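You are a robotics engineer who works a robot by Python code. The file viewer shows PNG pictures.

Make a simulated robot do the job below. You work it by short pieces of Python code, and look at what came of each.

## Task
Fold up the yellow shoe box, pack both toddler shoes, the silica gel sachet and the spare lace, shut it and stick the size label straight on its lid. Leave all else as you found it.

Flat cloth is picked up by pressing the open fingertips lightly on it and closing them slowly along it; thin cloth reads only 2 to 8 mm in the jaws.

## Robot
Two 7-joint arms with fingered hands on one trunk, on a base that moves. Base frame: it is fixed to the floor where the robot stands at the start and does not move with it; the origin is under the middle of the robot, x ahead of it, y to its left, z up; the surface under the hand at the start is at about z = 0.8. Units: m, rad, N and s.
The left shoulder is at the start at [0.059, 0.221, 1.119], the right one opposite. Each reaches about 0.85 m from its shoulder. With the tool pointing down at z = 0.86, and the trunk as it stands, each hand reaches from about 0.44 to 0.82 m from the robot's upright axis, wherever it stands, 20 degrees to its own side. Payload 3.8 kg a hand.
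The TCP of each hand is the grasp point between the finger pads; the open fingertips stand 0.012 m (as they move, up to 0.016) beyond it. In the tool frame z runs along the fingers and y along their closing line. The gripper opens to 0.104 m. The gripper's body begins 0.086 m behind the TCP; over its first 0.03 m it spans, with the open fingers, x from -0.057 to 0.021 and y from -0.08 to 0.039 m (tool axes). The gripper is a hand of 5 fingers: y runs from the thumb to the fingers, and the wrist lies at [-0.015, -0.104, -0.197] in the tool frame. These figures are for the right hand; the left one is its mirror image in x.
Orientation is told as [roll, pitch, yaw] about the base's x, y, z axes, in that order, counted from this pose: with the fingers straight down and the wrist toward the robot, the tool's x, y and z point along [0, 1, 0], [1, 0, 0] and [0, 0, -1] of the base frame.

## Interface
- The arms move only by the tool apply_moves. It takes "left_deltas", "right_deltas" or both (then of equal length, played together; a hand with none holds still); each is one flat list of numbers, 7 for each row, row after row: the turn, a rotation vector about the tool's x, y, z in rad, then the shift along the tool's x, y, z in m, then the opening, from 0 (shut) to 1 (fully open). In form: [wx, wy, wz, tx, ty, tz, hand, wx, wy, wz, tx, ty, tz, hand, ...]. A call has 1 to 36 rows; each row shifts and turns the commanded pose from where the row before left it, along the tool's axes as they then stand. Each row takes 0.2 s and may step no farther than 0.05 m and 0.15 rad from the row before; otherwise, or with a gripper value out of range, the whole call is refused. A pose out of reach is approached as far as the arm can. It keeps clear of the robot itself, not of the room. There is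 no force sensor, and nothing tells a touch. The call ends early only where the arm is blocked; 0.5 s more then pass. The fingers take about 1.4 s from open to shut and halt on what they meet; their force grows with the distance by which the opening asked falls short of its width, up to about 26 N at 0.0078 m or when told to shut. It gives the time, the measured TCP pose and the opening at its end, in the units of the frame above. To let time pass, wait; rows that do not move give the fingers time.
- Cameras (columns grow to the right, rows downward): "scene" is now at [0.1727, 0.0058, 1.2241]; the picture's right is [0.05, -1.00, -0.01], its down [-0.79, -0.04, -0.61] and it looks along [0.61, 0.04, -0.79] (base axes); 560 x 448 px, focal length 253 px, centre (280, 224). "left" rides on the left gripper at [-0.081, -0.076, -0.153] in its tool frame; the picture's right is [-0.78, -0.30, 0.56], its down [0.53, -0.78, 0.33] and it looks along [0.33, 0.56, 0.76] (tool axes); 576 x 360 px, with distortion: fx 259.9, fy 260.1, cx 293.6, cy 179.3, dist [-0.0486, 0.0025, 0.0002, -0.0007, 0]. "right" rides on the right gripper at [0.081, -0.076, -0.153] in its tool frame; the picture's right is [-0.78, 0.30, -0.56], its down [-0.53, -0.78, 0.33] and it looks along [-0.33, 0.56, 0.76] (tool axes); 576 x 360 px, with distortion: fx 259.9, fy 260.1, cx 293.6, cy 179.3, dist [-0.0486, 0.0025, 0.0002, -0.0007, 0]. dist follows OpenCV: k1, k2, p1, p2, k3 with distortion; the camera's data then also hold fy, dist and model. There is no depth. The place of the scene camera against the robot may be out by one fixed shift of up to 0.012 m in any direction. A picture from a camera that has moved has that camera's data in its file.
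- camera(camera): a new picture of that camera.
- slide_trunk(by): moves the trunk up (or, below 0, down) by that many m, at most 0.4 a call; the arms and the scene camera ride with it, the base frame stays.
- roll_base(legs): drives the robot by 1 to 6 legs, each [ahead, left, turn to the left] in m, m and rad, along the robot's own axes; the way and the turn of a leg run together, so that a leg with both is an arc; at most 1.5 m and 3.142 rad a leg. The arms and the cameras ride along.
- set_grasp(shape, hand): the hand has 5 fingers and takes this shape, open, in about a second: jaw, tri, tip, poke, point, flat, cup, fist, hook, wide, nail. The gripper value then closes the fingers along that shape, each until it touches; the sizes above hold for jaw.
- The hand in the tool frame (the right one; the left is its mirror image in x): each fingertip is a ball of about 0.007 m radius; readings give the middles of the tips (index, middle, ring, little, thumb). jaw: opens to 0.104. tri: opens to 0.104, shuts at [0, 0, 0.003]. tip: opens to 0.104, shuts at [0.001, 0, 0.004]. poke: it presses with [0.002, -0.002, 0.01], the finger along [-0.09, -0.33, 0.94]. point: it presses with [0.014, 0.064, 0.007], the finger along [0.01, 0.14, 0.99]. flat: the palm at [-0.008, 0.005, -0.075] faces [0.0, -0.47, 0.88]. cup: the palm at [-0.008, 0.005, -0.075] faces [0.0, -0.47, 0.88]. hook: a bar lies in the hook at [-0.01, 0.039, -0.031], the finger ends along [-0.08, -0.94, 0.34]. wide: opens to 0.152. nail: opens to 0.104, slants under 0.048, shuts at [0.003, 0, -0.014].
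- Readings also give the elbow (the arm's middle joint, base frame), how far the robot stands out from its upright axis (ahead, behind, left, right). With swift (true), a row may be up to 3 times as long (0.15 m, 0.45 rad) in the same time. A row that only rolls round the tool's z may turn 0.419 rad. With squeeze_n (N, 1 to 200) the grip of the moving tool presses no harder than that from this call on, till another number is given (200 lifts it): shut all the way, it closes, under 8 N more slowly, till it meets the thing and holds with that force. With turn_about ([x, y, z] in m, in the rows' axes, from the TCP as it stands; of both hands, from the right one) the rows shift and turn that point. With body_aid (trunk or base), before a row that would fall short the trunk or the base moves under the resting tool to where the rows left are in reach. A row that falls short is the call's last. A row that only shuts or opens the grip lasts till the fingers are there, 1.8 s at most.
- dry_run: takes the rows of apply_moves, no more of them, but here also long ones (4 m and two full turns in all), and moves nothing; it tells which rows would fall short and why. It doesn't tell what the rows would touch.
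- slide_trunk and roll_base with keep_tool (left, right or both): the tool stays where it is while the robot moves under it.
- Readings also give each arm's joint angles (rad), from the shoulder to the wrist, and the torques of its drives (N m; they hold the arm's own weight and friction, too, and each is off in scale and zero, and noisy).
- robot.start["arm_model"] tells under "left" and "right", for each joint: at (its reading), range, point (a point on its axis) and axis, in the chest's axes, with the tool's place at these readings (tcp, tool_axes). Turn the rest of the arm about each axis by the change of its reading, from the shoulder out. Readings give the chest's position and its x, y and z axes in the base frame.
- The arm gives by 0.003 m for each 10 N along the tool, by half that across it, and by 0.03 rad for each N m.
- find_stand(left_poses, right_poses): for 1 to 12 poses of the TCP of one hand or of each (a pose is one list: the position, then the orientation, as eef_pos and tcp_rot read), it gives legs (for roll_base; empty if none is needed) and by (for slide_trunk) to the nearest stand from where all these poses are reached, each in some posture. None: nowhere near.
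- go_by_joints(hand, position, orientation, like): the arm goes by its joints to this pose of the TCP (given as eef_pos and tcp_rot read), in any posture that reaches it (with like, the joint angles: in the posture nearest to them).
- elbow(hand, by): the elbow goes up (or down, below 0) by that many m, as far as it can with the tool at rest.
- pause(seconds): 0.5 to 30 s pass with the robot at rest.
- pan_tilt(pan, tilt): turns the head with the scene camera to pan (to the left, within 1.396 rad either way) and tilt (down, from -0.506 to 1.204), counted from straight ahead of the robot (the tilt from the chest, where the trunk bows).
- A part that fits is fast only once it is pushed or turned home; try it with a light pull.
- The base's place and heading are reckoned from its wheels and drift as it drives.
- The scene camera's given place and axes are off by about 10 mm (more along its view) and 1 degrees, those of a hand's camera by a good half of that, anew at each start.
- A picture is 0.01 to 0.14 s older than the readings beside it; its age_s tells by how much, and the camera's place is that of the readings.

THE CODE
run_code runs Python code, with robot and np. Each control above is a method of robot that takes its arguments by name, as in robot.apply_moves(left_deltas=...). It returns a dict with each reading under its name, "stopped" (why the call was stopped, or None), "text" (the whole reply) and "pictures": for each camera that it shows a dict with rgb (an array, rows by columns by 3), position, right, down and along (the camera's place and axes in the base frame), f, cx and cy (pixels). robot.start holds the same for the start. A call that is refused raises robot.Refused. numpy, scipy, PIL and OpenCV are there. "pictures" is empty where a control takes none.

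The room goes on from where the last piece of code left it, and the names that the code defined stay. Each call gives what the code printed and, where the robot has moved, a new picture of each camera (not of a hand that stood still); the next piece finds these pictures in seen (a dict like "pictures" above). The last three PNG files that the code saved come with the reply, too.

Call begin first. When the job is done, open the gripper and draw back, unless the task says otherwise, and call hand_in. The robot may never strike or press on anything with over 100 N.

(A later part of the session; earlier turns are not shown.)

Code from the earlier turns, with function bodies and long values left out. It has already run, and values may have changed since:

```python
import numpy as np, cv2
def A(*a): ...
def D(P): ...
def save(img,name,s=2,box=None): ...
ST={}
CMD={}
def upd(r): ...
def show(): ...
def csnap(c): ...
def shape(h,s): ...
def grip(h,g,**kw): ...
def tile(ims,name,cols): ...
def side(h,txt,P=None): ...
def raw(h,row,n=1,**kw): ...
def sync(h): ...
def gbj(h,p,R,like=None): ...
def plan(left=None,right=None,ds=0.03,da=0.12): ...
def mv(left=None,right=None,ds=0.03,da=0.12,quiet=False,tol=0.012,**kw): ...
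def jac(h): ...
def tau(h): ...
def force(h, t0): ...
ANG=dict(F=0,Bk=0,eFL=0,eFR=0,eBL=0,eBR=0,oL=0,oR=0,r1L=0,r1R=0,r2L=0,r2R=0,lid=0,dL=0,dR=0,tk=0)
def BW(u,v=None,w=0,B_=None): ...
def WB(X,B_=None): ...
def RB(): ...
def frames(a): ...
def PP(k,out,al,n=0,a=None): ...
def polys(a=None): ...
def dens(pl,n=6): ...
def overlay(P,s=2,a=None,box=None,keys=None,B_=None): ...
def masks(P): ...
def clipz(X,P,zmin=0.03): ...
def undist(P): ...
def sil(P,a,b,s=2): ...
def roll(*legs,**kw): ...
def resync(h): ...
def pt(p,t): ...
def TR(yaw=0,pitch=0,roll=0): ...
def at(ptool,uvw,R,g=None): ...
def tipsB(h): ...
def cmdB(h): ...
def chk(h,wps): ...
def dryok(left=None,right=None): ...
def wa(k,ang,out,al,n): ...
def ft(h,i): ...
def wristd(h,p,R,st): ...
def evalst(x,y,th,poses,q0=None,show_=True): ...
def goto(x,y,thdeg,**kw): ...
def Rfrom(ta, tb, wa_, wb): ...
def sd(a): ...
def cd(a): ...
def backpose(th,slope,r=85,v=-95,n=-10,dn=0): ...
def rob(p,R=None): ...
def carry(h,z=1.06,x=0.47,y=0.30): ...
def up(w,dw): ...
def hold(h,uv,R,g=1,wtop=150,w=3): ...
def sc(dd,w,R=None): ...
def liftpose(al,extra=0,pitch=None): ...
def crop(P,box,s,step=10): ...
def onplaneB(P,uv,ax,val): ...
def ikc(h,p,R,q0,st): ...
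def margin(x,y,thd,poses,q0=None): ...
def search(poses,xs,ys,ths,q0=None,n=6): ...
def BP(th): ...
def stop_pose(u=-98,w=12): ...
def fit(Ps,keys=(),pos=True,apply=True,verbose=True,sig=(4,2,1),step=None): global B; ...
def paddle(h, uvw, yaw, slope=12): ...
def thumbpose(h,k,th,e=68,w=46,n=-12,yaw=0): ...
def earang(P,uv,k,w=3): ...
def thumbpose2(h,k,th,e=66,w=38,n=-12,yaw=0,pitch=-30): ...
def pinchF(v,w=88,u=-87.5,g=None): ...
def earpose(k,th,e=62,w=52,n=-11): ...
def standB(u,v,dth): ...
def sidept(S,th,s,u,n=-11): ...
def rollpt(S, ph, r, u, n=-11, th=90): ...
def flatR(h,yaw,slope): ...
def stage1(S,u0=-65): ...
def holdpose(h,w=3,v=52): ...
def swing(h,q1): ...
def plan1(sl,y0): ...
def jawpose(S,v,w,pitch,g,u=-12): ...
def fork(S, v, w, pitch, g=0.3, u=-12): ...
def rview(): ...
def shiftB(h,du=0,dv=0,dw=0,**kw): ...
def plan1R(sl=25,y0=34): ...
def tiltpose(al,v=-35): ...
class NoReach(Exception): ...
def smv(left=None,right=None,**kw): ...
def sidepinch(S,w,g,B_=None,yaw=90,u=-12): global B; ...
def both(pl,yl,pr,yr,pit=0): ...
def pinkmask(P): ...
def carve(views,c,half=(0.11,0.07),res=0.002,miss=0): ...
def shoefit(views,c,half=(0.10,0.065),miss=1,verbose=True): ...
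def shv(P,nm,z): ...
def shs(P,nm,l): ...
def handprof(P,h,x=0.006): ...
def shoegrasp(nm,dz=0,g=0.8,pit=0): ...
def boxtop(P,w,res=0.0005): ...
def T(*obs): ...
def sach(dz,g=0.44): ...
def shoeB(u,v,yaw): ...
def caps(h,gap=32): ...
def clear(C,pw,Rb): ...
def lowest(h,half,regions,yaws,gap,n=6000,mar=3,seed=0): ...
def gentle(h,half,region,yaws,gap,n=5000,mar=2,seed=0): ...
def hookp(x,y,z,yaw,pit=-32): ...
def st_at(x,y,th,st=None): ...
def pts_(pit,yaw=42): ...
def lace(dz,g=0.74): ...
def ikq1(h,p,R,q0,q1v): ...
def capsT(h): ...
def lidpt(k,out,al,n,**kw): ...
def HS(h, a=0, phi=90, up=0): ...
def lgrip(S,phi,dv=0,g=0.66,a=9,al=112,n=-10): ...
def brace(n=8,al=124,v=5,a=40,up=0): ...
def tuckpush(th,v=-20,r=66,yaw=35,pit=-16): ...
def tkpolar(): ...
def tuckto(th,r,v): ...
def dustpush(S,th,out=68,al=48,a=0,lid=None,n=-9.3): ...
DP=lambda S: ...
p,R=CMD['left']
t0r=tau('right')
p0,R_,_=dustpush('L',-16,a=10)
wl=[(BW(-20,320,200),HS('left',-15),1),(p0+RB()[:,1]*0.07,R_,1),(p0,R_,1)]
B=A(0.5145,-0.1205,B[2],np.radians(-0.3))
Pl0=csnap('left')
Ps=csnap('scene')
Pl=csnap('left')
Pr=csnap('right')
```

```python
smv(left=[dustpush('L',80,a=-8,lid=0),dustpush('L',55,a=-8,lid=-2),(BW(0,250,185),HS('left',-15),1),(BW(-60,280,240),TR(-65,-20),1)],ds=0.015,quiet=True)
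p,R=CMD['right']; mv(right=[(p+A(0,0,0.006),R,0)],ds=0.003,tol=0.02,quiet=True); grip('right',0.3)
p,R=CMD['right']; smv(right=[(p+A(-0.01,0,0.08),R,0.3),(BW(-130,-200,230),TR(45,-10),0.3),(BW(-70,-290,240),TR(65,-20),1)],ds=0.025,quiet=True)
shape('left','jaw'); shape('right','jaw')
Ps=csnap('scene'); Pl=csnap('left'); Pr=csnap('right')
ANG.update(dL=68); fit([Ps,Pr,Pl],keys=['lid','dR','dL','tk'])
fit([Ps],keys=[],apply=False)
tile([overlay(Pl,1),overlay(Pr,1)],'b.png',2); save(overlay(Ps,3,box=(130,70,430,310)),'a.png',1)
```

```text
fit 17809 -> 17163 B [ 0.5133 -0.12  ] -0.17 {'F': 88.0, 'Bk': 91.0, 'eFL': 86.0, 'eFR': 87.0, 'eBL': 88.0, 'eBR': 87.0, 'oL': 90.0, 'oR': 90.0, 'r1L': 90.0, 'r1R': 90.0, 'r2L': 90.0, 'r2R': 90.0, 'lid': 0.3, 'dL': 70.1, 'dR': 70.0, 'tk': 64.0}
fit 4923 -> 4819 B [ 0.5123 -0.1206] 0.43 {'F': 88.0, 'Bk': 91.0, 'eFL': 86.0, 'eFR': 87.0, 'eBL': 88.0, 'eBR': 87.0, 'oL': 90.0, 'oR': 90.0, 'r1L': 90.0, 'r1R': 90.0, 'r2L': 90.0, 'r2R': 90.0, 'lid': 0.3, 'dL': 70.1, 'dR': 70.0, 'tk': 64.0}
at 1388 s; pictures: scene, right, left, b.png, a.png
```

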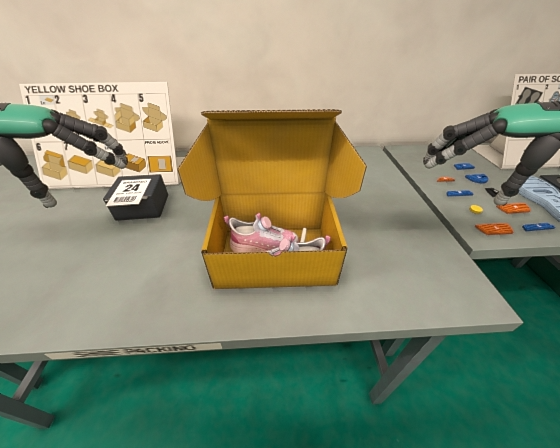

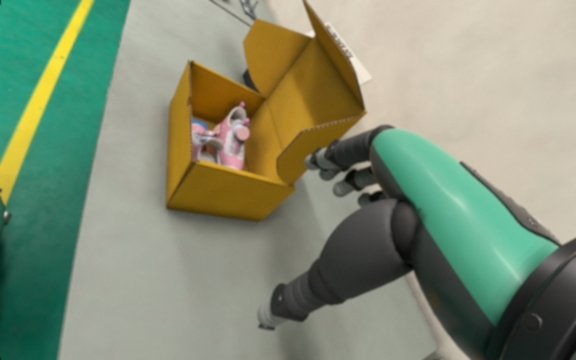

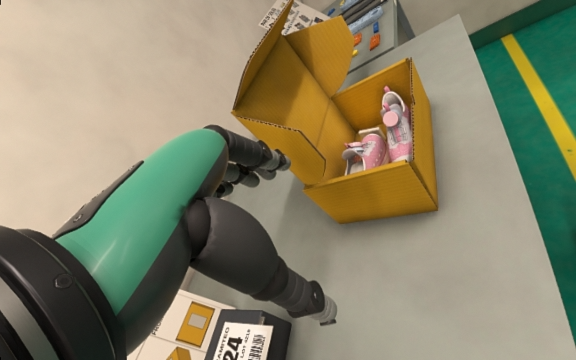

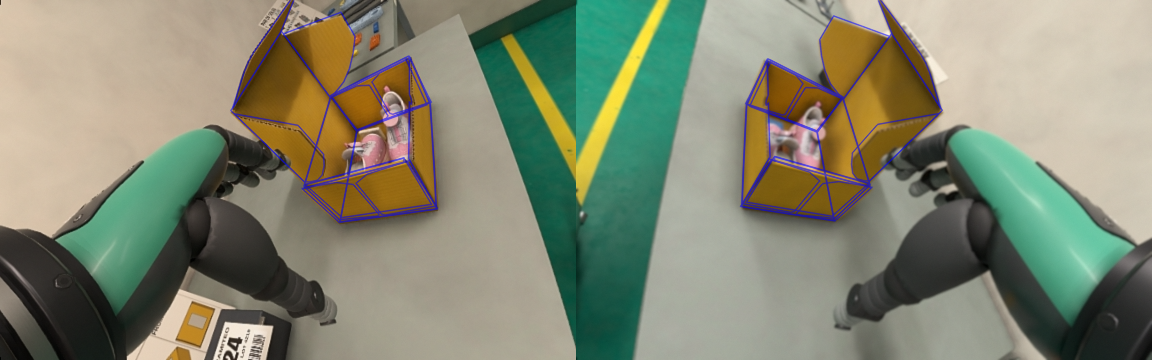

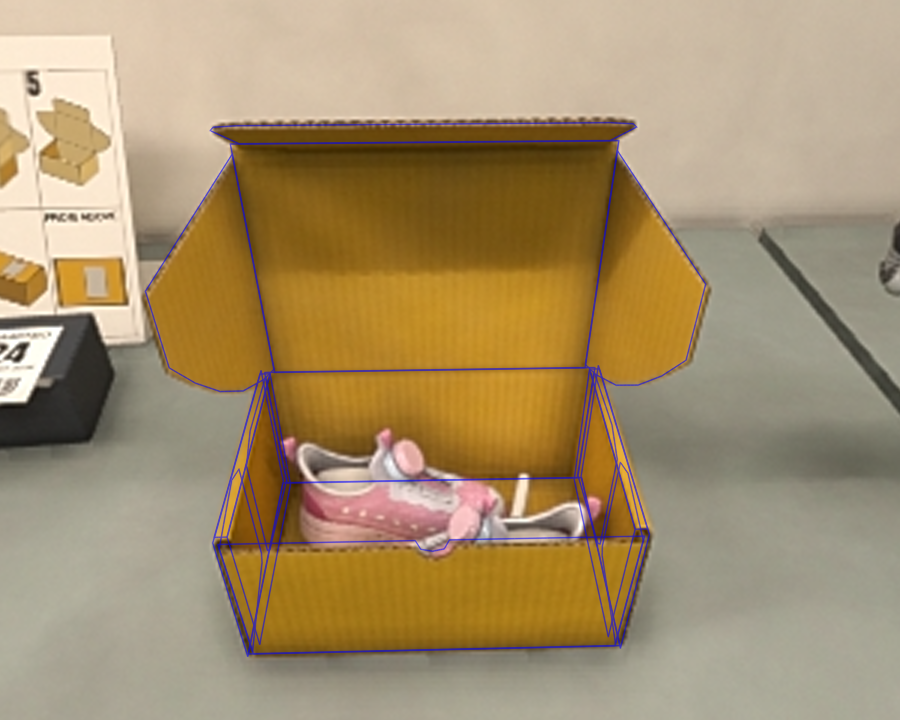

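```python
B=A(0.5128,-0.1204,B[2],np.radians(0.15))
def lgrip(S,phi,dv=0,g=0.71,a=9.7,al=146,n=-9.5,off=-18,v=104):
    h='left' if S=='L' else 'right'; s=1 if S=='L' else -1
    lid=180-ANG['Bk']-phi
    return at(A(-s*0.006,0.007+0.052*g,0.004),lidpt('lid',al,s*(v+dv),n,lid=lid),HS(h,a,phi+off),g)
phi0=180-ANG['Bk']-ANG['lid']; print(phi0)
wl=[(BW(0,260,240),HS('left',-10,80),0.71),lgrip('L',phi0,70,n=-16),lgrip('L',phi0,35,n=-16)]
wr=[(BW(0,-260,240),HS('right',-10,80),0.71),lgrip('R',phi0,70,n=-16),lgrip('R',phi0,35,n=-16)]
chk('left',wl+[lgrip('L',p) for p in(phi0,70,55,40)]); chk('right',wr+[lgrip('R',p) for p in(phi0,70,55,40)])
dryok(left=wl+[lgrip('L',p) for p in(phi0,70,55,40)],right=wr+[lgrip('R',p) for p in(phi0,70,55,40)])
smv(left=wl,right=wr,ds=0.02)
print(tipsB('left')); print(tipsB('right'))
Ps=csnap('scene'); save(overlay(Ps,3,box=(130,70,430,310)),'a.png',1); show()
```

```text
88.66882637786159
left ik worst 0.0 q end [ 0.6   0.38 -0.13  1.35  2.39 -1.3  -1.09]
right ik worst 0.0 q end [ 0.64  0.51 -0.29  1.33  2.58 -1.24 -1.18]
dry: every row is in reach
left at [0.5715 0.0305 1.0465] err mm [ 0.7  0.4 -0.8] deg [0.2 0.3 0.3] gap 0.0752
right at [ 0.5739 -0.272   1.0482] err mm [ 2.4 -1.4  0.9] deg [-0.   0.1  0. ] gap 0.0771
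[[ 97.8 139.8 261.2]
 [102.3 138.8 245.8]
 [109.8 143.3 230.7]
 [117.3 156.2 215.7]
 [ 16.  156.  227.1]]
[[  98.6 -140.1  263. ]
 [ 103.5 -140.7  246.6]
 [ 111.3 -143.9  232.3]
 [ 116.6 -157.1  217.9]
 [  18.2 -157.   228.8]]
left [0.5715 0.0305 1.0465] [-86.5 -18.7  -9.9] gap 0.0752 jaw q [ 0.89  0.6  -0.36  1.26  2.29 -0.99 -0.09] elb [0.18 0.26 0.95]
right [ 0.5739 -0.272   1.0482] [ 86.6 -18.9  10.4] gap 0.0771 jaw q [ 0.93  0.62 -0.42  1.23  2.36 -0.98 -0.13] elb [ 0.19 -0.5   0.96]
t 1393.1 stopped None base [-0.0578, -0.1226, -0.004] trunk [-0.198, 0.258]
at 1393 s; pictures: scene, right, left, a.png
```

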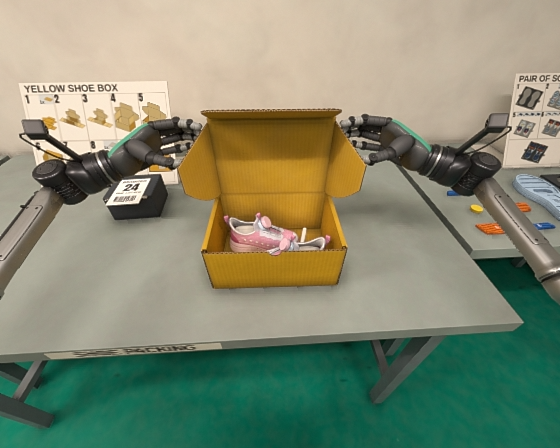

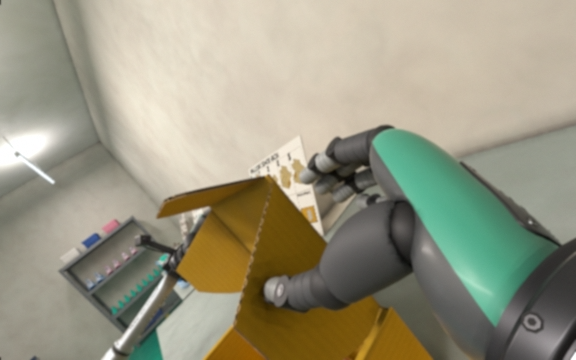

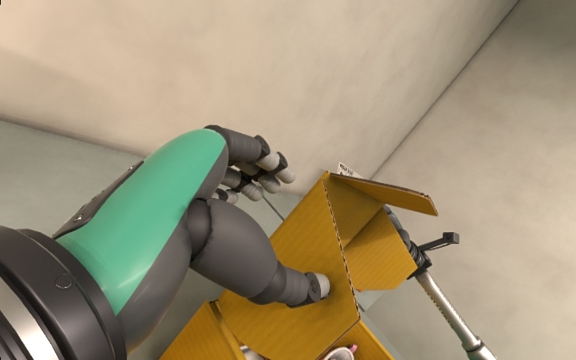

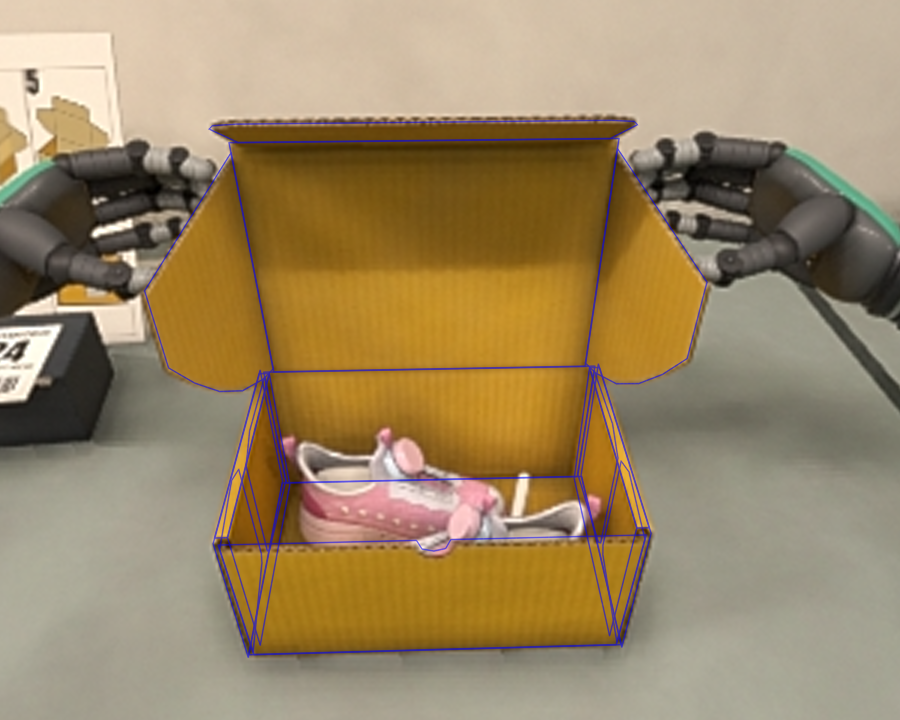

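```python
smv(left=[lgrip('L',phi0,15,n=-16),lgrip('L',phi0,-4,n=-15)],right=[lgrip('R',phi0,15,n=-16),lgrip('R',phi0,-4,n=-15)],ds=0.006)
print(tipsB('left')[[0,4]],tipsB('right')[[0,4]])
Ps=csnap('scene'); Pl=csnap('left'); Pr=csnap('right'); ANG.update(dL=96,dR=96)
fit([Ps,Pl,Pr],keys=['lid','dL','dR'],apply=False)
save(overlay(Ps,3,box=(130,70,430,310)),'a.png',1); tile([overlay(Pl,1),overlay(Pr,1)],'b.png',2)
```

```text
left at [ 0.5699 -0.0088  1.0484] err mm [0.  0.1 1.1] deg [0.2 0.3 0.2] gap 0.074
right at [ 0.5712 -0.2327  1.0492] err mm [ 0.8 -1.1  1.9] deg [-0.   0.1  0.1] gap 0.0755
[[ 96.1 100.4 263.1]
 [ 14.3 116.8 229. ]] [[  96.  -100.7  264. ]
 [  15.6 -117.8  229.8]]
fit 9859 -> 8979 B [ 0.5164 -0.1218] 0.33 {'F': 88.0, 'Bk': 91.0, 'eFL': 86.0, 'eFR': 87.0, 'eBL': 88.0, 'eBR': 87.0, 'oL': 90.0, 'oR': 90.0, 'r1L': 90.0, 'r1R': 90.0, 'r2L': 90.0, 'r2R': 90.0, 'lid': 1.0, 'dL': 96.3, 'dR': 98.2, 'tk': 64.0}
at 1396 s; pictures: scene, right, left, a.png, b.png
```

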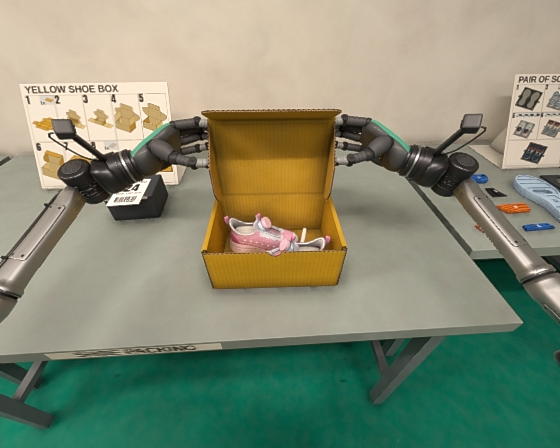

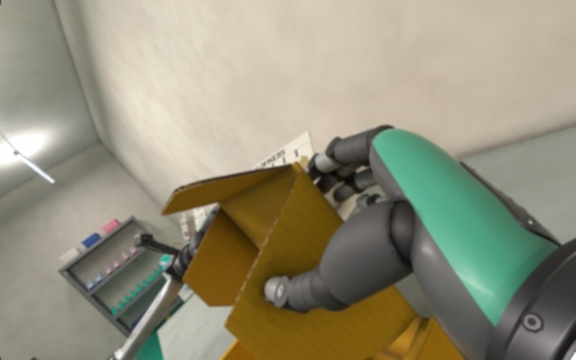

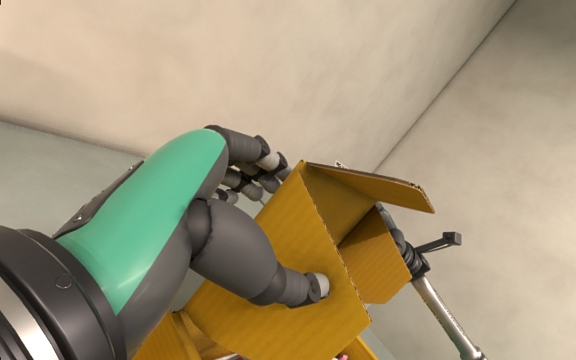

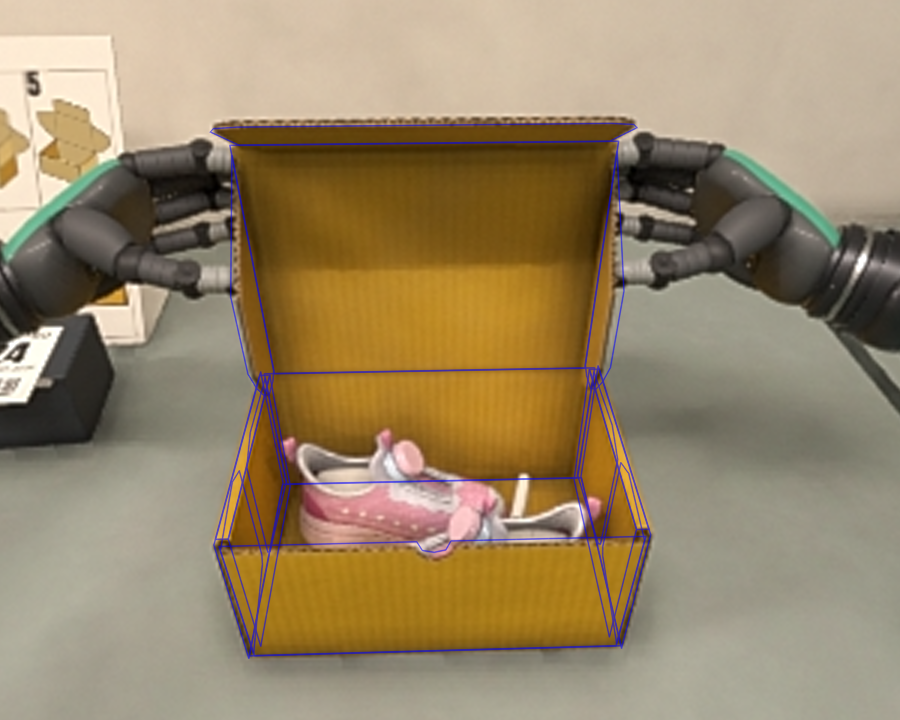

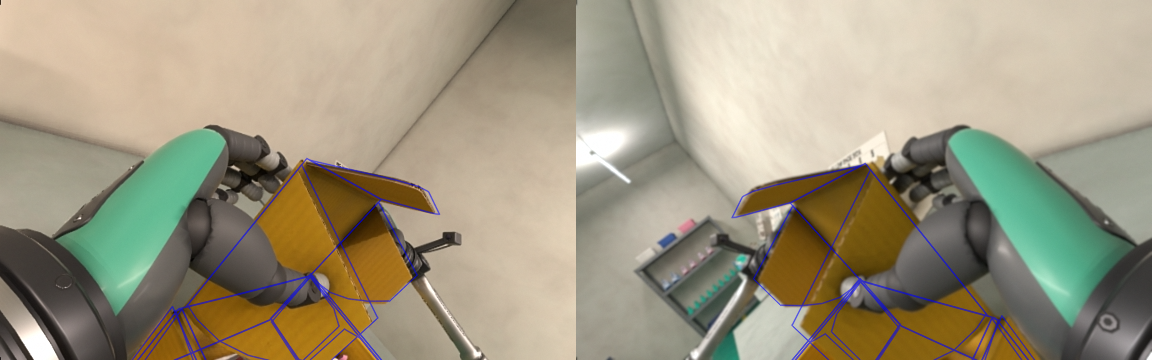

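```python
def both_l(phis,dv=-3,n=-13,**kw): return smv(left=[lgrip('L',p,dv,n=n) for p in phis],right=[lgrip('R',p,dv,n=n) for p in phis],**kw)
both_l([84,78,73,68],ds=0.005,da=0.04)
Ps=csnap('scene'); Pl=csnap('left'); Pr=csnap('right'); ANG['lid']=180-ANG['Bk']-68
fit([Ps],keys=['lid'],apply=False); fit([Ps,Pl,Pr],keys=['lid'],apply=False)
save(overlay(Ps,3,box=(130,70,430,310)),'a.png',1); tile([overlay(Pl,1),overlay(Pr,1)],'b.png',2)
```

```text
left at [ 0.5238 -0.0079  1.0306] err mm [-1.3  0.1  1.6] deg [0.1 0.4 0.2] gap 0.0755
right at [ 0.5256 -0.2338  1.0315] err mm [-0.  -1.1  2.5] deg [0.3 0.2 0. ] gap 0.0611
fit 5168 -> 4738 B [ 0.5112 -0.1209] -0.4 {'F': 88.0, 'Bk': 91.0, 'eFL': 86.0, 'eFR': 87.0, 'eBL': 88.0, 'eBR': 87.0, 'oL': 90.0, 'oR': 90.0, 'r1L': 90.0, 'r1R': 90.0, 'r2L': 90.0, 'r2R': 90.0, 'lid': 18.4, 'dL': 96.0, 'dR': 96.0, 'tk': 64.0}
fit 9320 -> 8064 B [ 0.5136 -0.1215] -0.14 {'F': 88.0, 'Bk': 91.0, 'eFL': 86.0, 'eFR': 87.0, 'eBL': 88.0, 'eBR': 87.0, 'oL': 90.0, 'oR': 90.0, 'r1L': 90.0, 'r1R': 90.0, 'r2L': 90.0, 'r2R': 90.0, 'lid': 19.9, 'dL': 96.0, 'dR': 96.0, 'tk': 64.0}
at 1398 s; pictures: scene, right, left, a.png, b.png
```

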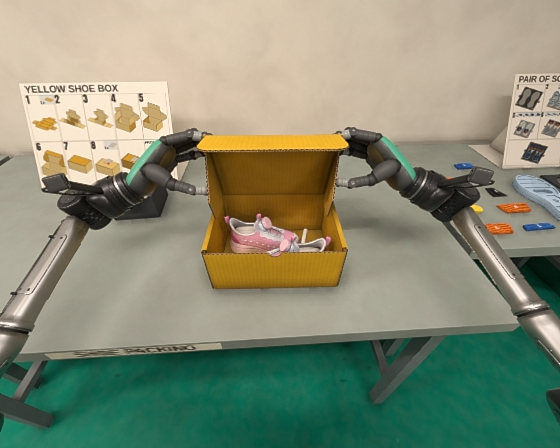

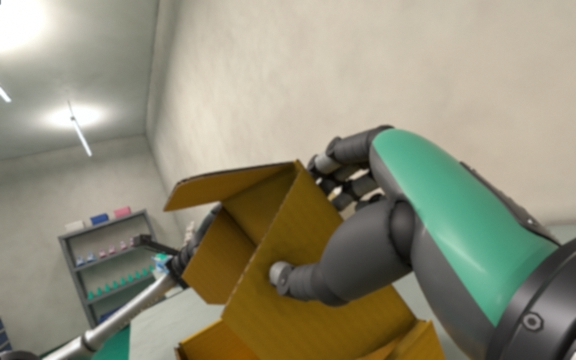

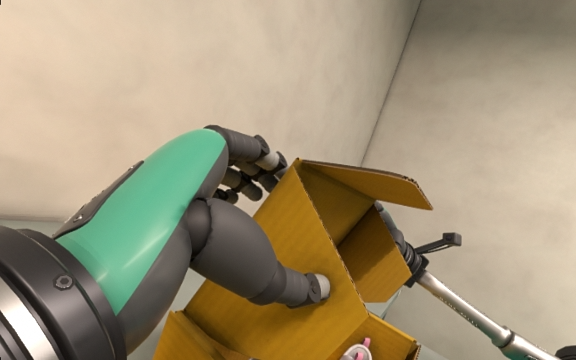

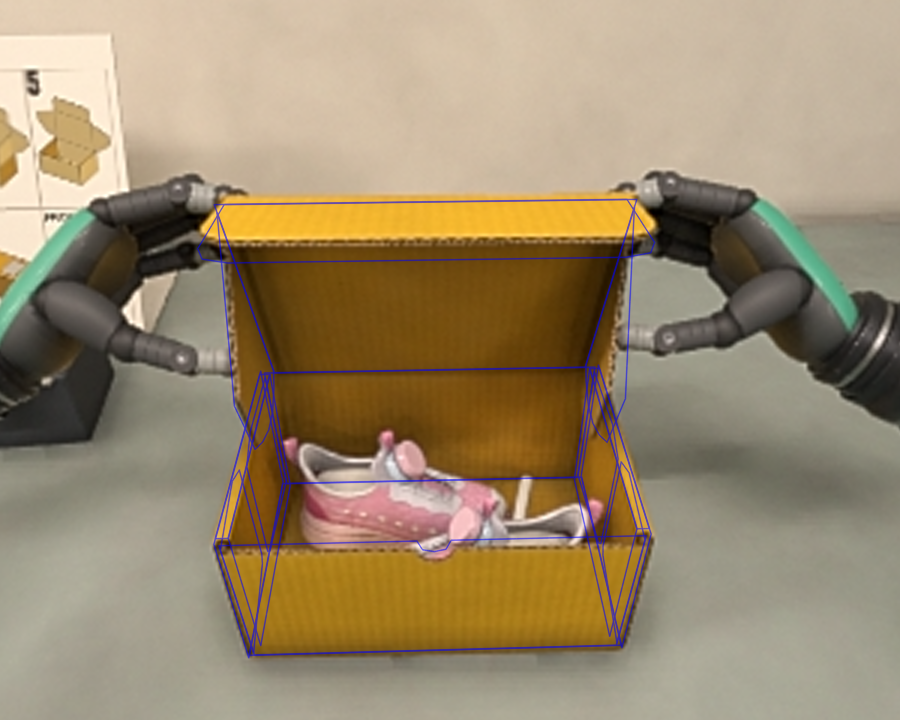

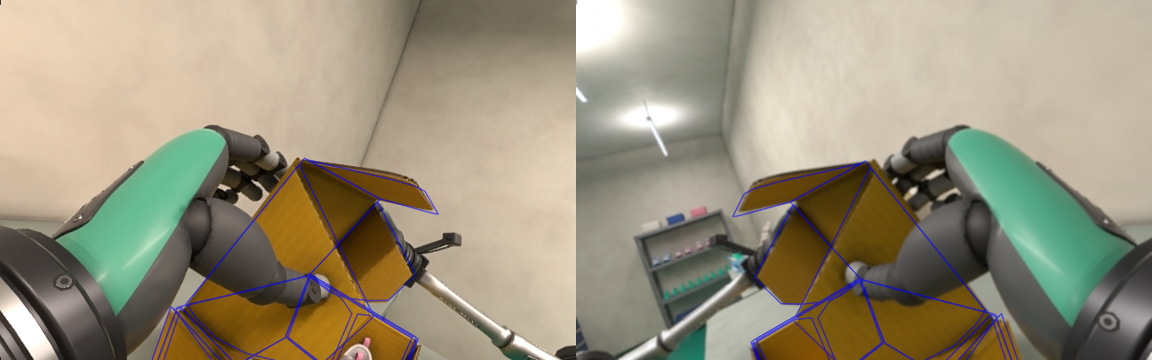

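```python
both_l([63,58,53,49],dv=-2,ds=0.005,da=0.04)
print(tipsB('left')[[0,4]],tipsB('right')[[0,4]])
Ps=csnap('scene'); Pl=csnap('left'); Pr=csnap('right'); ANG['lid']=180-ANG['Bk']-51
fit([Ps],keys=['lid'],apply=False); fit([Ps,Pl,Pr],keys=['lid','tk'],apply=False)
save(overlay(Ps,3,box=(130,70,430,310)),'a.png',1); tile([overlay(Pl,1),overlay(Pr,1)],'b.png',2); show()
```

```text
left at [ 0.4932 -0.0074  0.9995] err mm [-0.5 -0.3 -0.4] deg [-0.1  0.3  0.2] gap 0.0751
right at [ 0.493  -0.2354  1.0004] err mm [-1.3 -1.6  0.5] deg [-0.1  0.1 -0.1] gap 0.0627
[[ -2.1 101.7 234.5]
 [-43.1 118.4 156. ]] [[  -5.7 -104.3  232.9]
 [ -41.5 -118.9  162.7]]
fit 4113 -> 3863 B [ 0.5103 -0.1216] -0.39 {'F': 88.0, 'Bk': 91.0, 'eFL': 86.0, 'eFR': 87.0, 'eBL': 88.0, 'eBR': 87.0, 'oL': 90.0, 'oR': 90.0, 'r1L': 90.0, 'r1R': 90.0, 'r2L': 90.0, 'r2R': 90.0, 'lid': 37.1, 'dL': 96.0, 'dR': 96.0, 'tk': 64.0}
fit 8256 -> 7819 B [ 0.5135 -0.1231] -0.74 {'F': 88.0, 'Bk': 91.0, 'eFL': 86.0, 'eFR': 87.0, 'eBL': 88.0, 'eBR': 87.0, 'oL': 90.0, 'oR': 90.0, 'r1L': 90.0, 'r1R': 90.0, 'r2L': 90.0, 'r2R': 90.0, 'lid': 38.2, 'dL': 96.0, 'dR': 96.0, 'tk': 64.7}
left [ 0.4932 -0.0074  0.9995] [-74.6 -57.4 -17.8] gap 0.0751 jaw q [ 0.61  0.41 -0.14  1.4   2.36 -1.18 -0.88] elb [0.14 0.21 0.89]
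right [ 0.493  -0.2354  1.0004] [ 74.3 -57.5  18.5] gap 0.0627 jaw q [ 0.63  0.45 -0.2   1.39  2.42 -1.17 -0.92] elb [ 0.15 -0.46  0.89]
t 1401.2 stopped None base [-0.0578, -0.1226, -0.004] trunk [-0.198, 0.258]
at 1401 s; pictures: scene, right, left, a.png, b.png
```

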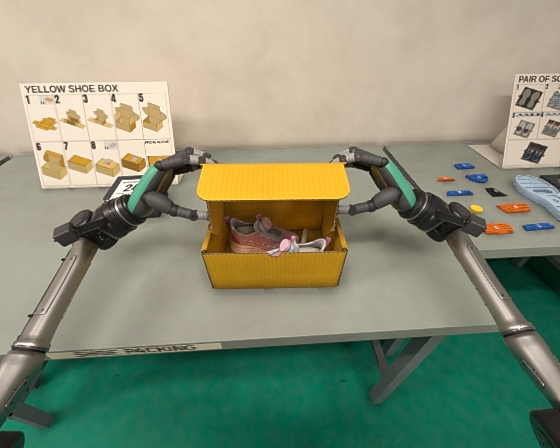

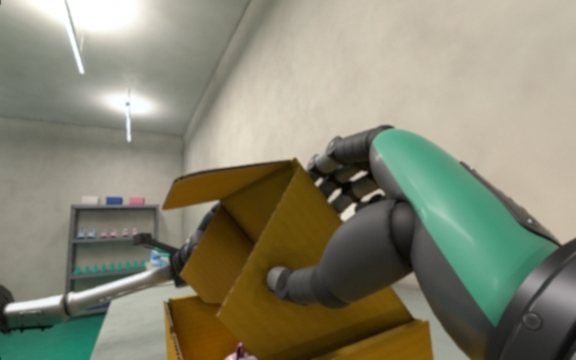

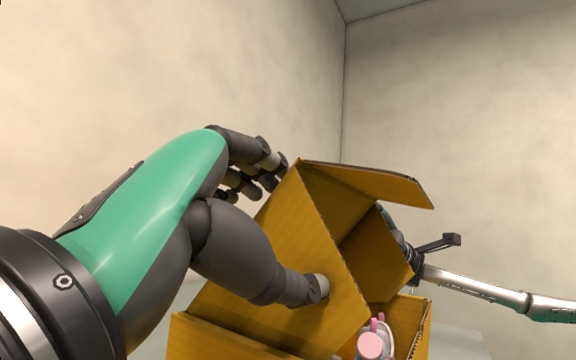

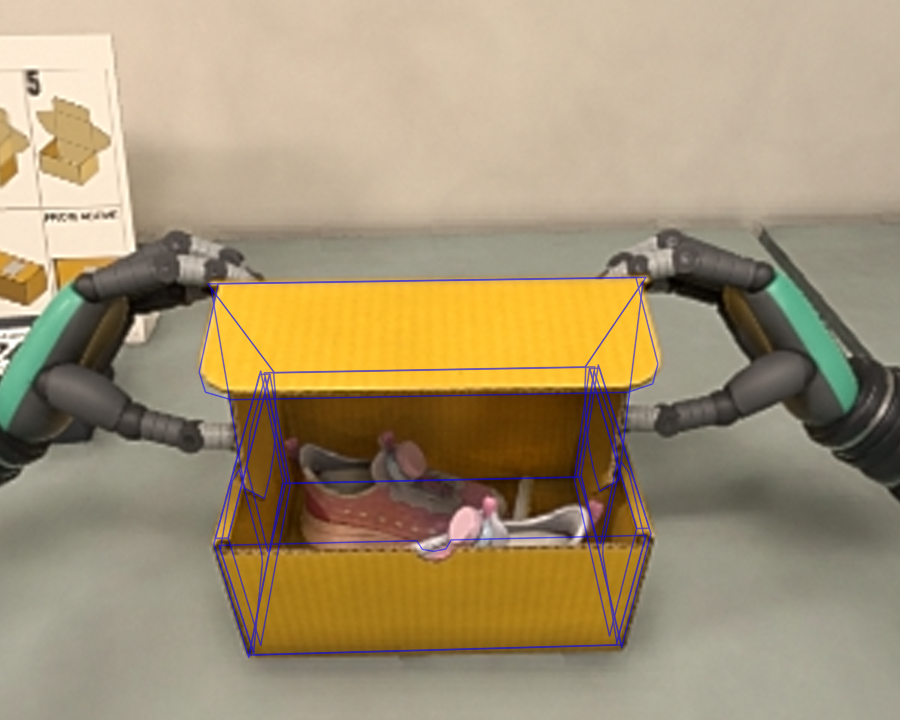

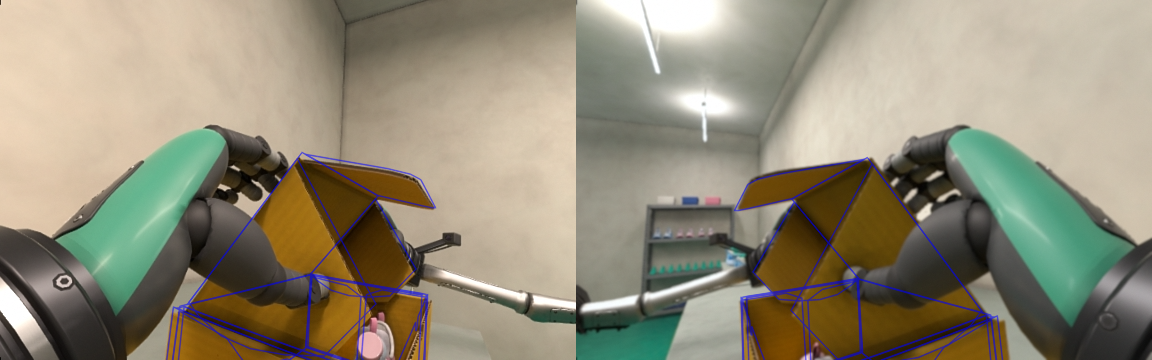

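```python
B=A(0.512,-0.1218,B[2],np.radians(-0.4))
def lpress(S,phi,a=32,hphi=31,n=-11,al=146,v=100,g=0.71):
    h='left' if S=='L' else 'right'; s=1 if S=='L' else -1
    return at(A(-s*0.006,0.007+0.052*g,0.004),lidpt('lid',al,s*v,n,lid=180-ANG['Bk']-phi),HS(h,a,hphi),g)
wl=[lpress('L',49,n=-12)]; wr=[lpress('R',49,n=-12)]
chk('left',wl+[lpress('L',33,hphi=25)]); chk('right',wr+[lpress('R',33,hphi=25)])
smv(left=wl,right=wr,ds=0.006,da=0.05)
P1=csnap('scene'); t0l,t0r=tau('left'),tau('right')
smv(left=[lpress('L',p,hphi=hp) for p,hp in((44,29),(39,27),(33,25))],right=[lpress('R',p,hphi=hp) for p,hp in((44,29),(39,27),(33,25))],ds=0.005)
print(tipsB('left')[[0,1,4]],tipsB('right')[[0,1,4]])
Ps=csnap('scene'); Pl=csnap('left'); Pr=csnap('right'); ANG.update(lid=180-ANG['Bk']-34,dL=90,dR=90)
fit([Ps],keys=['lid'],apply=False); fit([Ps,Pl,Pr],keys=['lid','tk'],apply=False)
tile([crop(P1,(150,120,400,310),3,20),overlay(Ps,3,box=(150,120,400,310))],'a.png',2); tile([overlay(Pl,1),overlay(Pr,1)],'b.png',2)
```

```text
left ik worst 0.0 q end [ 0.78  0.54 -0.27  1.33  2.23 -1.42 -0.89]
right ik worst 0.0 q end [ 0.78  0.59 -0.32  1.35  2.28 -1.38 -0.9 ]
left at [0.4964 0.0066 1.0083] err mm [-0.8  1.6  2.7] deg [0.1 0.3 0.1] gap 0.073
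right at [ 0.4956 -0.2475  1.0078] err mm [0.2 0.9 2.2] deg [ 0.1  0.1 -0.1] gap 0.0733
left at [0.4706 0.0062 0.9771] err mm [-0.4  1.   2. ] deg [-0.1  0.2  0.1] gap 0.075
right at [ 0.4667 -0.2489  0.9772] err mm [-2.5 -0.7  2.1] deg [ 0.3  0.2 -0.3] gap 0.0737
[[-34.4 101.1 206.9]
 [-18.4 100.6 199.2]
 [-59.5 149.8 136.2]] [[ -34.8 -101.3  207.2]
 [ -19.9 -100.6  199.7]
 [ -61.7 -148.4  136.3]]
fit 3210 -> 2780 B [ 0.5088 -0.1217] -0.21 {'F': 88.0, 'Bk': 91.0, 'eFL': 86.0, 'eFR': 87.0, 'eBL': 88.0, 'eBR': 87.0, 'oL': 90.0, 'oR': 90.0, 'r1L': 90.0, 'r1R': 90.0, 'r2L': 90.0, 'r2R': 90.0, 'lid': 52.8, 'dL': 90.0, 'dR': 90.0, 'tk': 64.0}
fit 7908 -> 7046 B [ 0.5118 -0.1212] -0.25 {'F': 88.0, 'Bk': 91.0, 'eFL': 86.0, 'eFR': 87.0, 'eBL': 88.0, 'eBR': 87.0, 'oL': 90.0, 'oR': 90.0, 'r1L': 90.0, 'r1R': 90.0, 'r2L': 90.0, 'r2R': 90.0, 'lid': 53.8, 'dL': 90.0, 'dR': 90.0, 'tk': 64.1}
at 1406 s; pictures: scene, right, left, a.png, b.png
```

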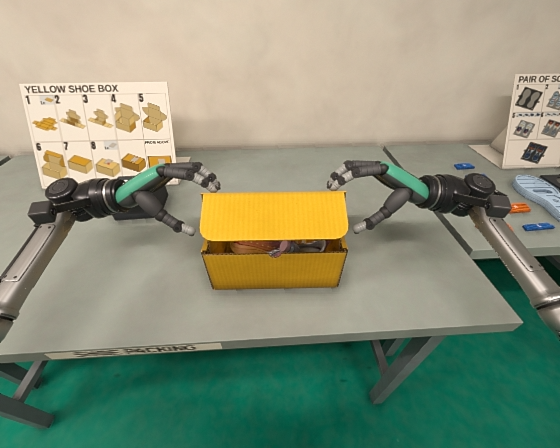

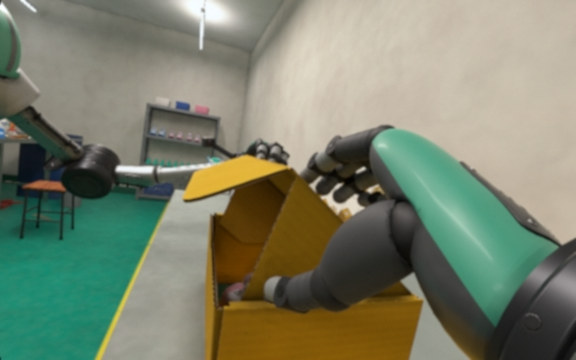

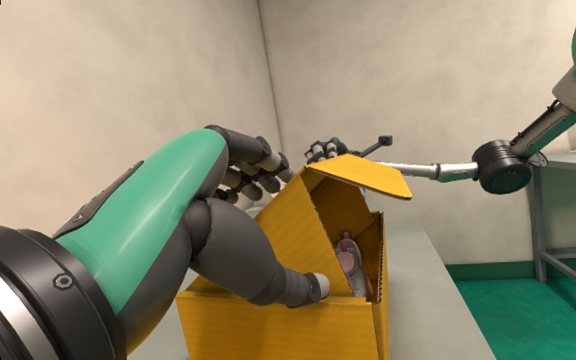

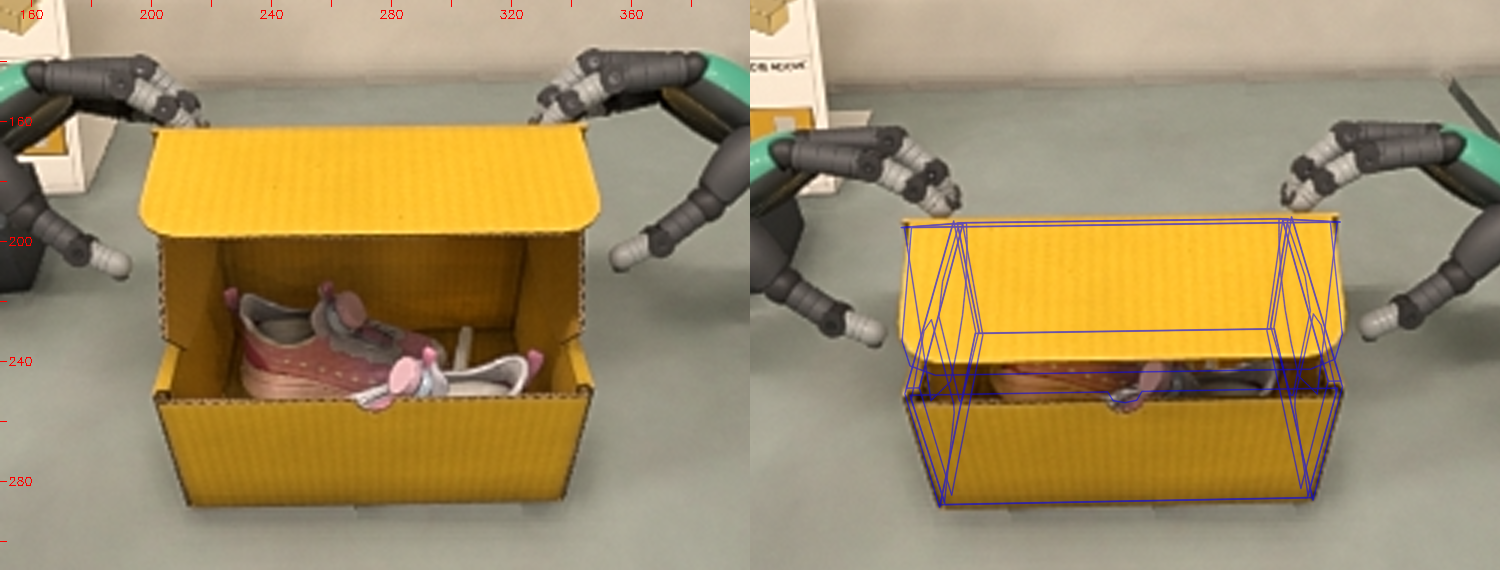

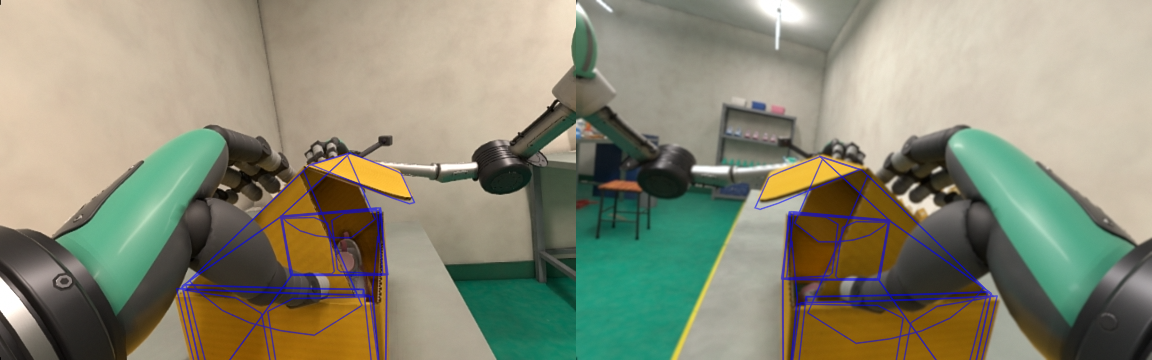

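```python
smv(left=[lpress('L',33,hphi=25,n=-32)],right=[lpress('R',33,hphi=25,n=-32)],ds=0.005)
upd(robot.pause(seconds=1.5))
Ps=csnap('scene'); Pl=csnap('left'); Pr=csnap('right')
fit([Ps],keys=['lid'],apply=False); fit([Ps,Pl,Pr],keys=['lid','tk'],apply=False)
tile([overlay(Pl,1),overlay(Pr,1)],'b.png',2)
```

```text
left at [0.4816 0.0058 0.9954] err mm [-0.8  0.7  2.7] deg [-0.   0.3  0. ] gap 0.0757
right at [ 0.4786 -0.2488  0.9932] err mm [-2.1 -0.5  0.5] deg [ 0.3  0.2 -0.2] gap 0.0758
fit 5032 -> 2334 B [ 0.5091 -0.1218] -0.32 {'F': 88.0, 'Bk': 91.0, 'eFL': 86.0, 'eFR': 87.0, 'eBL': 88.0, 'eBR': 87.0, 'oL': 90.0, 'oR': 90.0, 'r1L': 90.0, 'r1R': 90.0, 'r2L': 90.0, 'r2R': 90.0, 'lid': 45.4, 'dL': 90.0, 'dR': 90.0, 'tk': 64.0}
fit 18845 -> 6643 B [ 0.511  -0.1219] -0.63 {'F': 88.0, 'Bk': 91.0, 'eFL': 86.0, 'eFR': 87.0, 'eBL': 88.0, 'eBR': 87.0, 'oL': 90.0, 'oR': 90.0, 'r1L': 90.0, 'r1R': 90.0, 'r2L': 90.0, 'r2R': 90.0, 'lid': 46.2, 'dL': 90.0, 'dR': 90.0, 'tk': 64.3}
at 1409 s; pictures: scene, right, left, b.png
```

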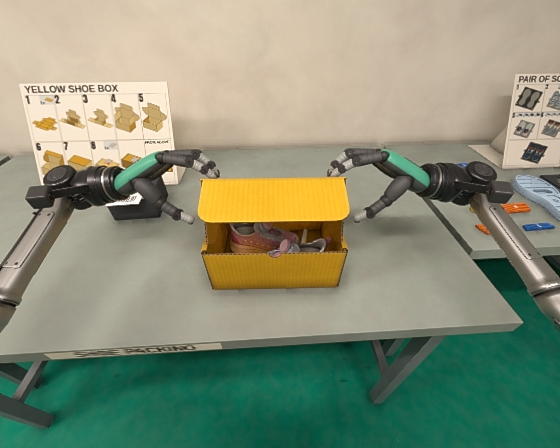

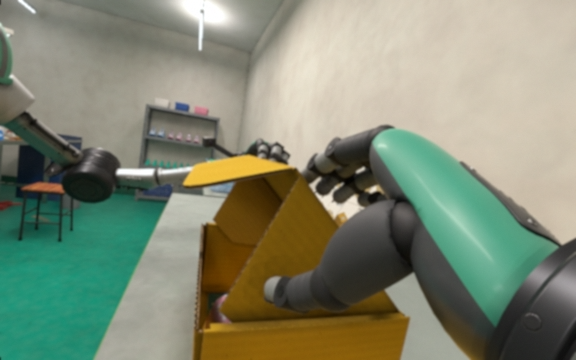

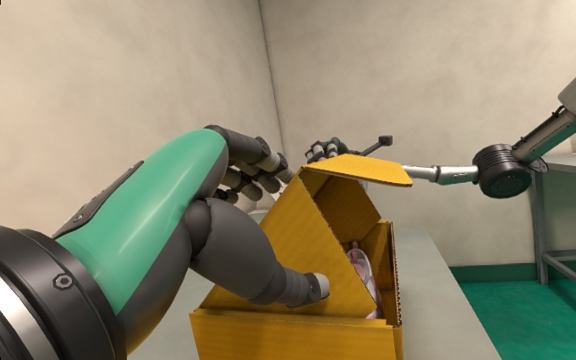

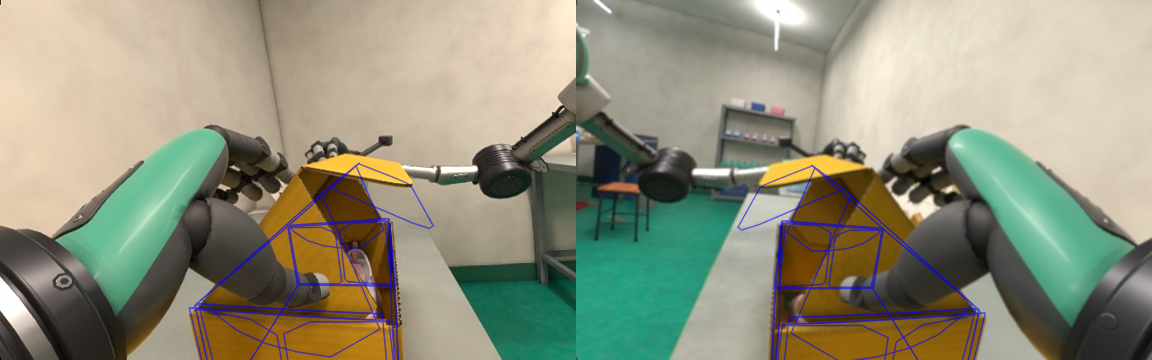

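```python
B=A(0.5102,-0.1218,B[2],np.radians(-0.4)); ANG['lid']=46
def cgrip(phi,beta,n=-9.3,al=140,v=-35,g=0.585):
    return at(A(0.011,0.007+0.052*g,0.004),lidpt('lid',al,v,n,lid=180-ANG['Bk']-phi),TR(0,-(90-phi-beta)),g)
def backstop(du=0,dv=0,w=92): return at(A(0.006,0.007+0.052*0.8,0.004),(96+du,-106-dv,w),HS('right',24,90),0.8)
smv(right=[lpress('R',36,hphi=25)],ds=0.005,quiet=True)
wl=[(BW(-40,190,215),HS('left',25,40),0.7),(BW(-90,150,270),TR(-45,-20),0.585),(BW(-75,0,250),TR(-10,-5),0.585),cgrip(36,58,n=-35),cgrip(36,58,n=-10)]
chk('left',wl+[cgrip(31,58),cgrip(30,13),cgrip(24,13),cgrip(10,50),cgrip(0,60)])
smv(left=wl[:-1],ds=0.02); print(tipsB('left'))
Ps=csnap('scene'); Pl=csnap('left'); Pr=csnap('right'); ANG['lid']=50
fit([Ps,Pr],keys=['lid','tk'],apply=False)
tile([overlay(Pl,1),overlay(Pr,1)],'b.png',2); show()
```

```text
left ik worst 0.0 q end [ 1.33  0.36 -1.52  2.14  0.01 -1.78  1.53]
left at [ 0.463  -0.1673  1.0384] err mm [-1.1  0.2  0.4] deg [-0.1  0.5  0.2] gap 0.0615
[[ -8.5 -51.4 226.9]
 [-10.3 -34.2 226.2]
 [ -8.5 -19.4 230.1]
 [ -6.6  -2.7 242.4]
 [-84.8 -45.7 234. ]]
fit 3926 -> 3654 B [ 0.5106 -0.1237] -0.8 {'F': 88.0, 'Bk': 91.0, 'eFL': 86.0, 'eFR': 87.0, 'eBL': 88.0, 'eBR': 87.0, 'oL': 90.0, 'oR': 90.0, 'r1L': 90.0, 'r1R': 90.0, 'r2L': 90.0, 'r2R': 90.0, 'lid': 50.6, 'dL': 90.0, 'dR': 90.0, 'tk': 63.9}
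left [ 0.463  -0.1673  1.0384] [-0.1  4.5 -0.2] gap 0.0615 jaw q [ 1.68  0.22 -1.14  1.64  0.95 -1.82  1.2 ] elb [0.29 0.14 1.11]
right [ 0.4714 -0.2489  0.9826] [ 41.8 -50.3  54.9] gap 0.0742 jaw q [ 0.79  0.59 -0.32  1.34  2.29 -1.38 -0.9 ] elb [ 0.17 -0.5   0.93]
t 1415.3 stopped None base [-0.0578, -0.1225, -0.004] trunk [-0.198, 0.258]
at 1415 s; pictures: scene, right, left, b.png
```

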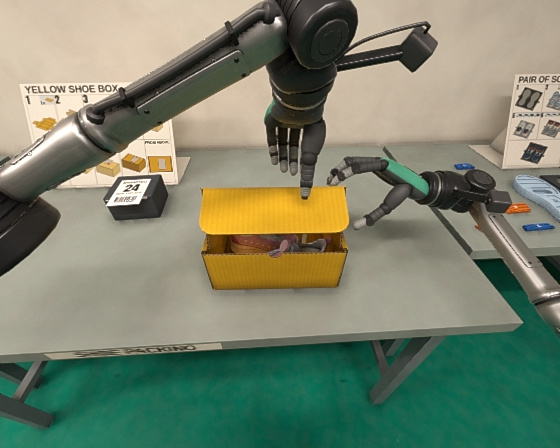

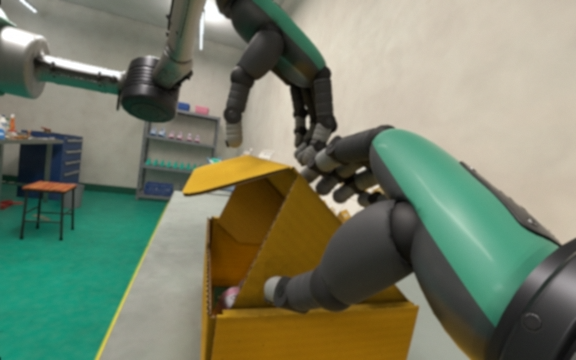

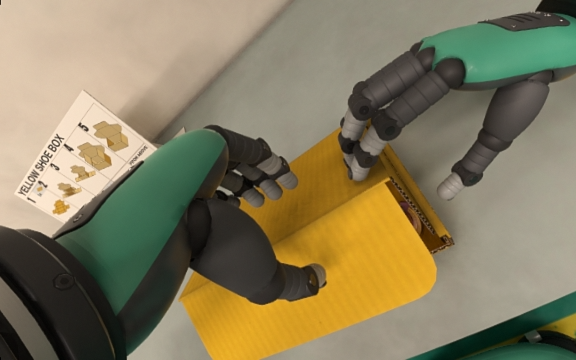

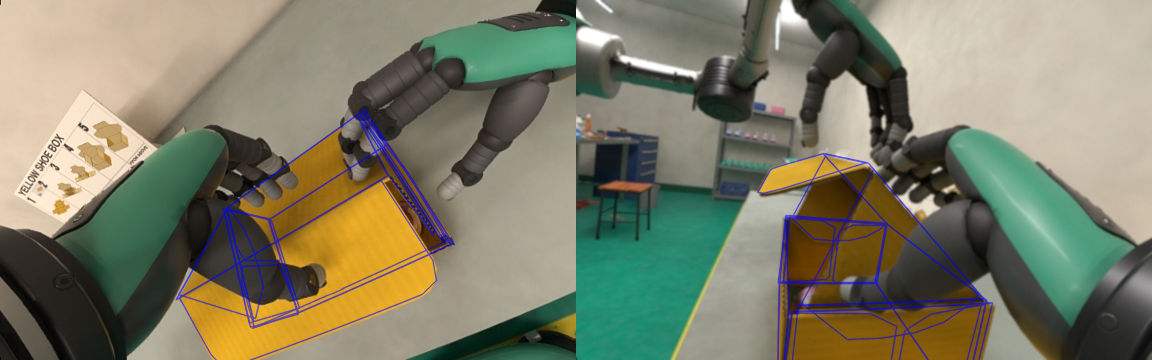

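```python
smv(left=[cgrip(36,58,n=-12),cgrip(32,58,n=-6)],ds=0.006,squeeze_n=3)
wr=[lpress('R',36,hphi=35,n=-25,v=135),(BW(30,-215,170),HS('right',24,70),0.8),backstop(14,55),backstop(14,0),backstop(1,0)]
chk('right',wr); smv(right=wr[:-1],ds=0.015); t0r=tau('right')
Ps=csnap('scene'); Pl=csnap('left'); Pr=csnap('right'); ANG['lid']=57
fit([Ps,Pr],keys=['lid','tk'],apply=False); print(tipsB('right'),tipsB('left'))
tile([overlay(Pl,1),overlay(Pr,1)],'b.png',2); show()
```

```text
left at [ 0.4429 -0.1681  1.0067] err mm [ 2.  -0.8  2.7] deg [-0.2  0.1  0.1] gap 0.0614
right ik worst 0.0113 q end [ 1.06  0.38 -0.51  0.57  2.24 -1.4  -0.2 ]
dry: right hand would fall short: row 3, 4 (row 3: the arm is stretched; short by 0.025 m and 0.087 rad; another posture of the arm reaches the last pose; with body_aid the robot looks for a place from which the rows are in reach)
Traceback (most recent call last):
  File "code220", line 3, in <module>
    chk('right',wr); smv(right=wr[:-1],ds=0.015); t0r=tau('right')
                     ~~~^^^^^^^^^^^^^^^^^^^^^^^^
  File "code134", line 6, in smv
    if 'every row is in reach' not in t or 'fall short' in t: print('dry:',t[:600]); raise NoReach()
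                                                                                     ^^^^^^^^^^^^^^^
NoReach
at 1417 s; pictures: scene, left
```

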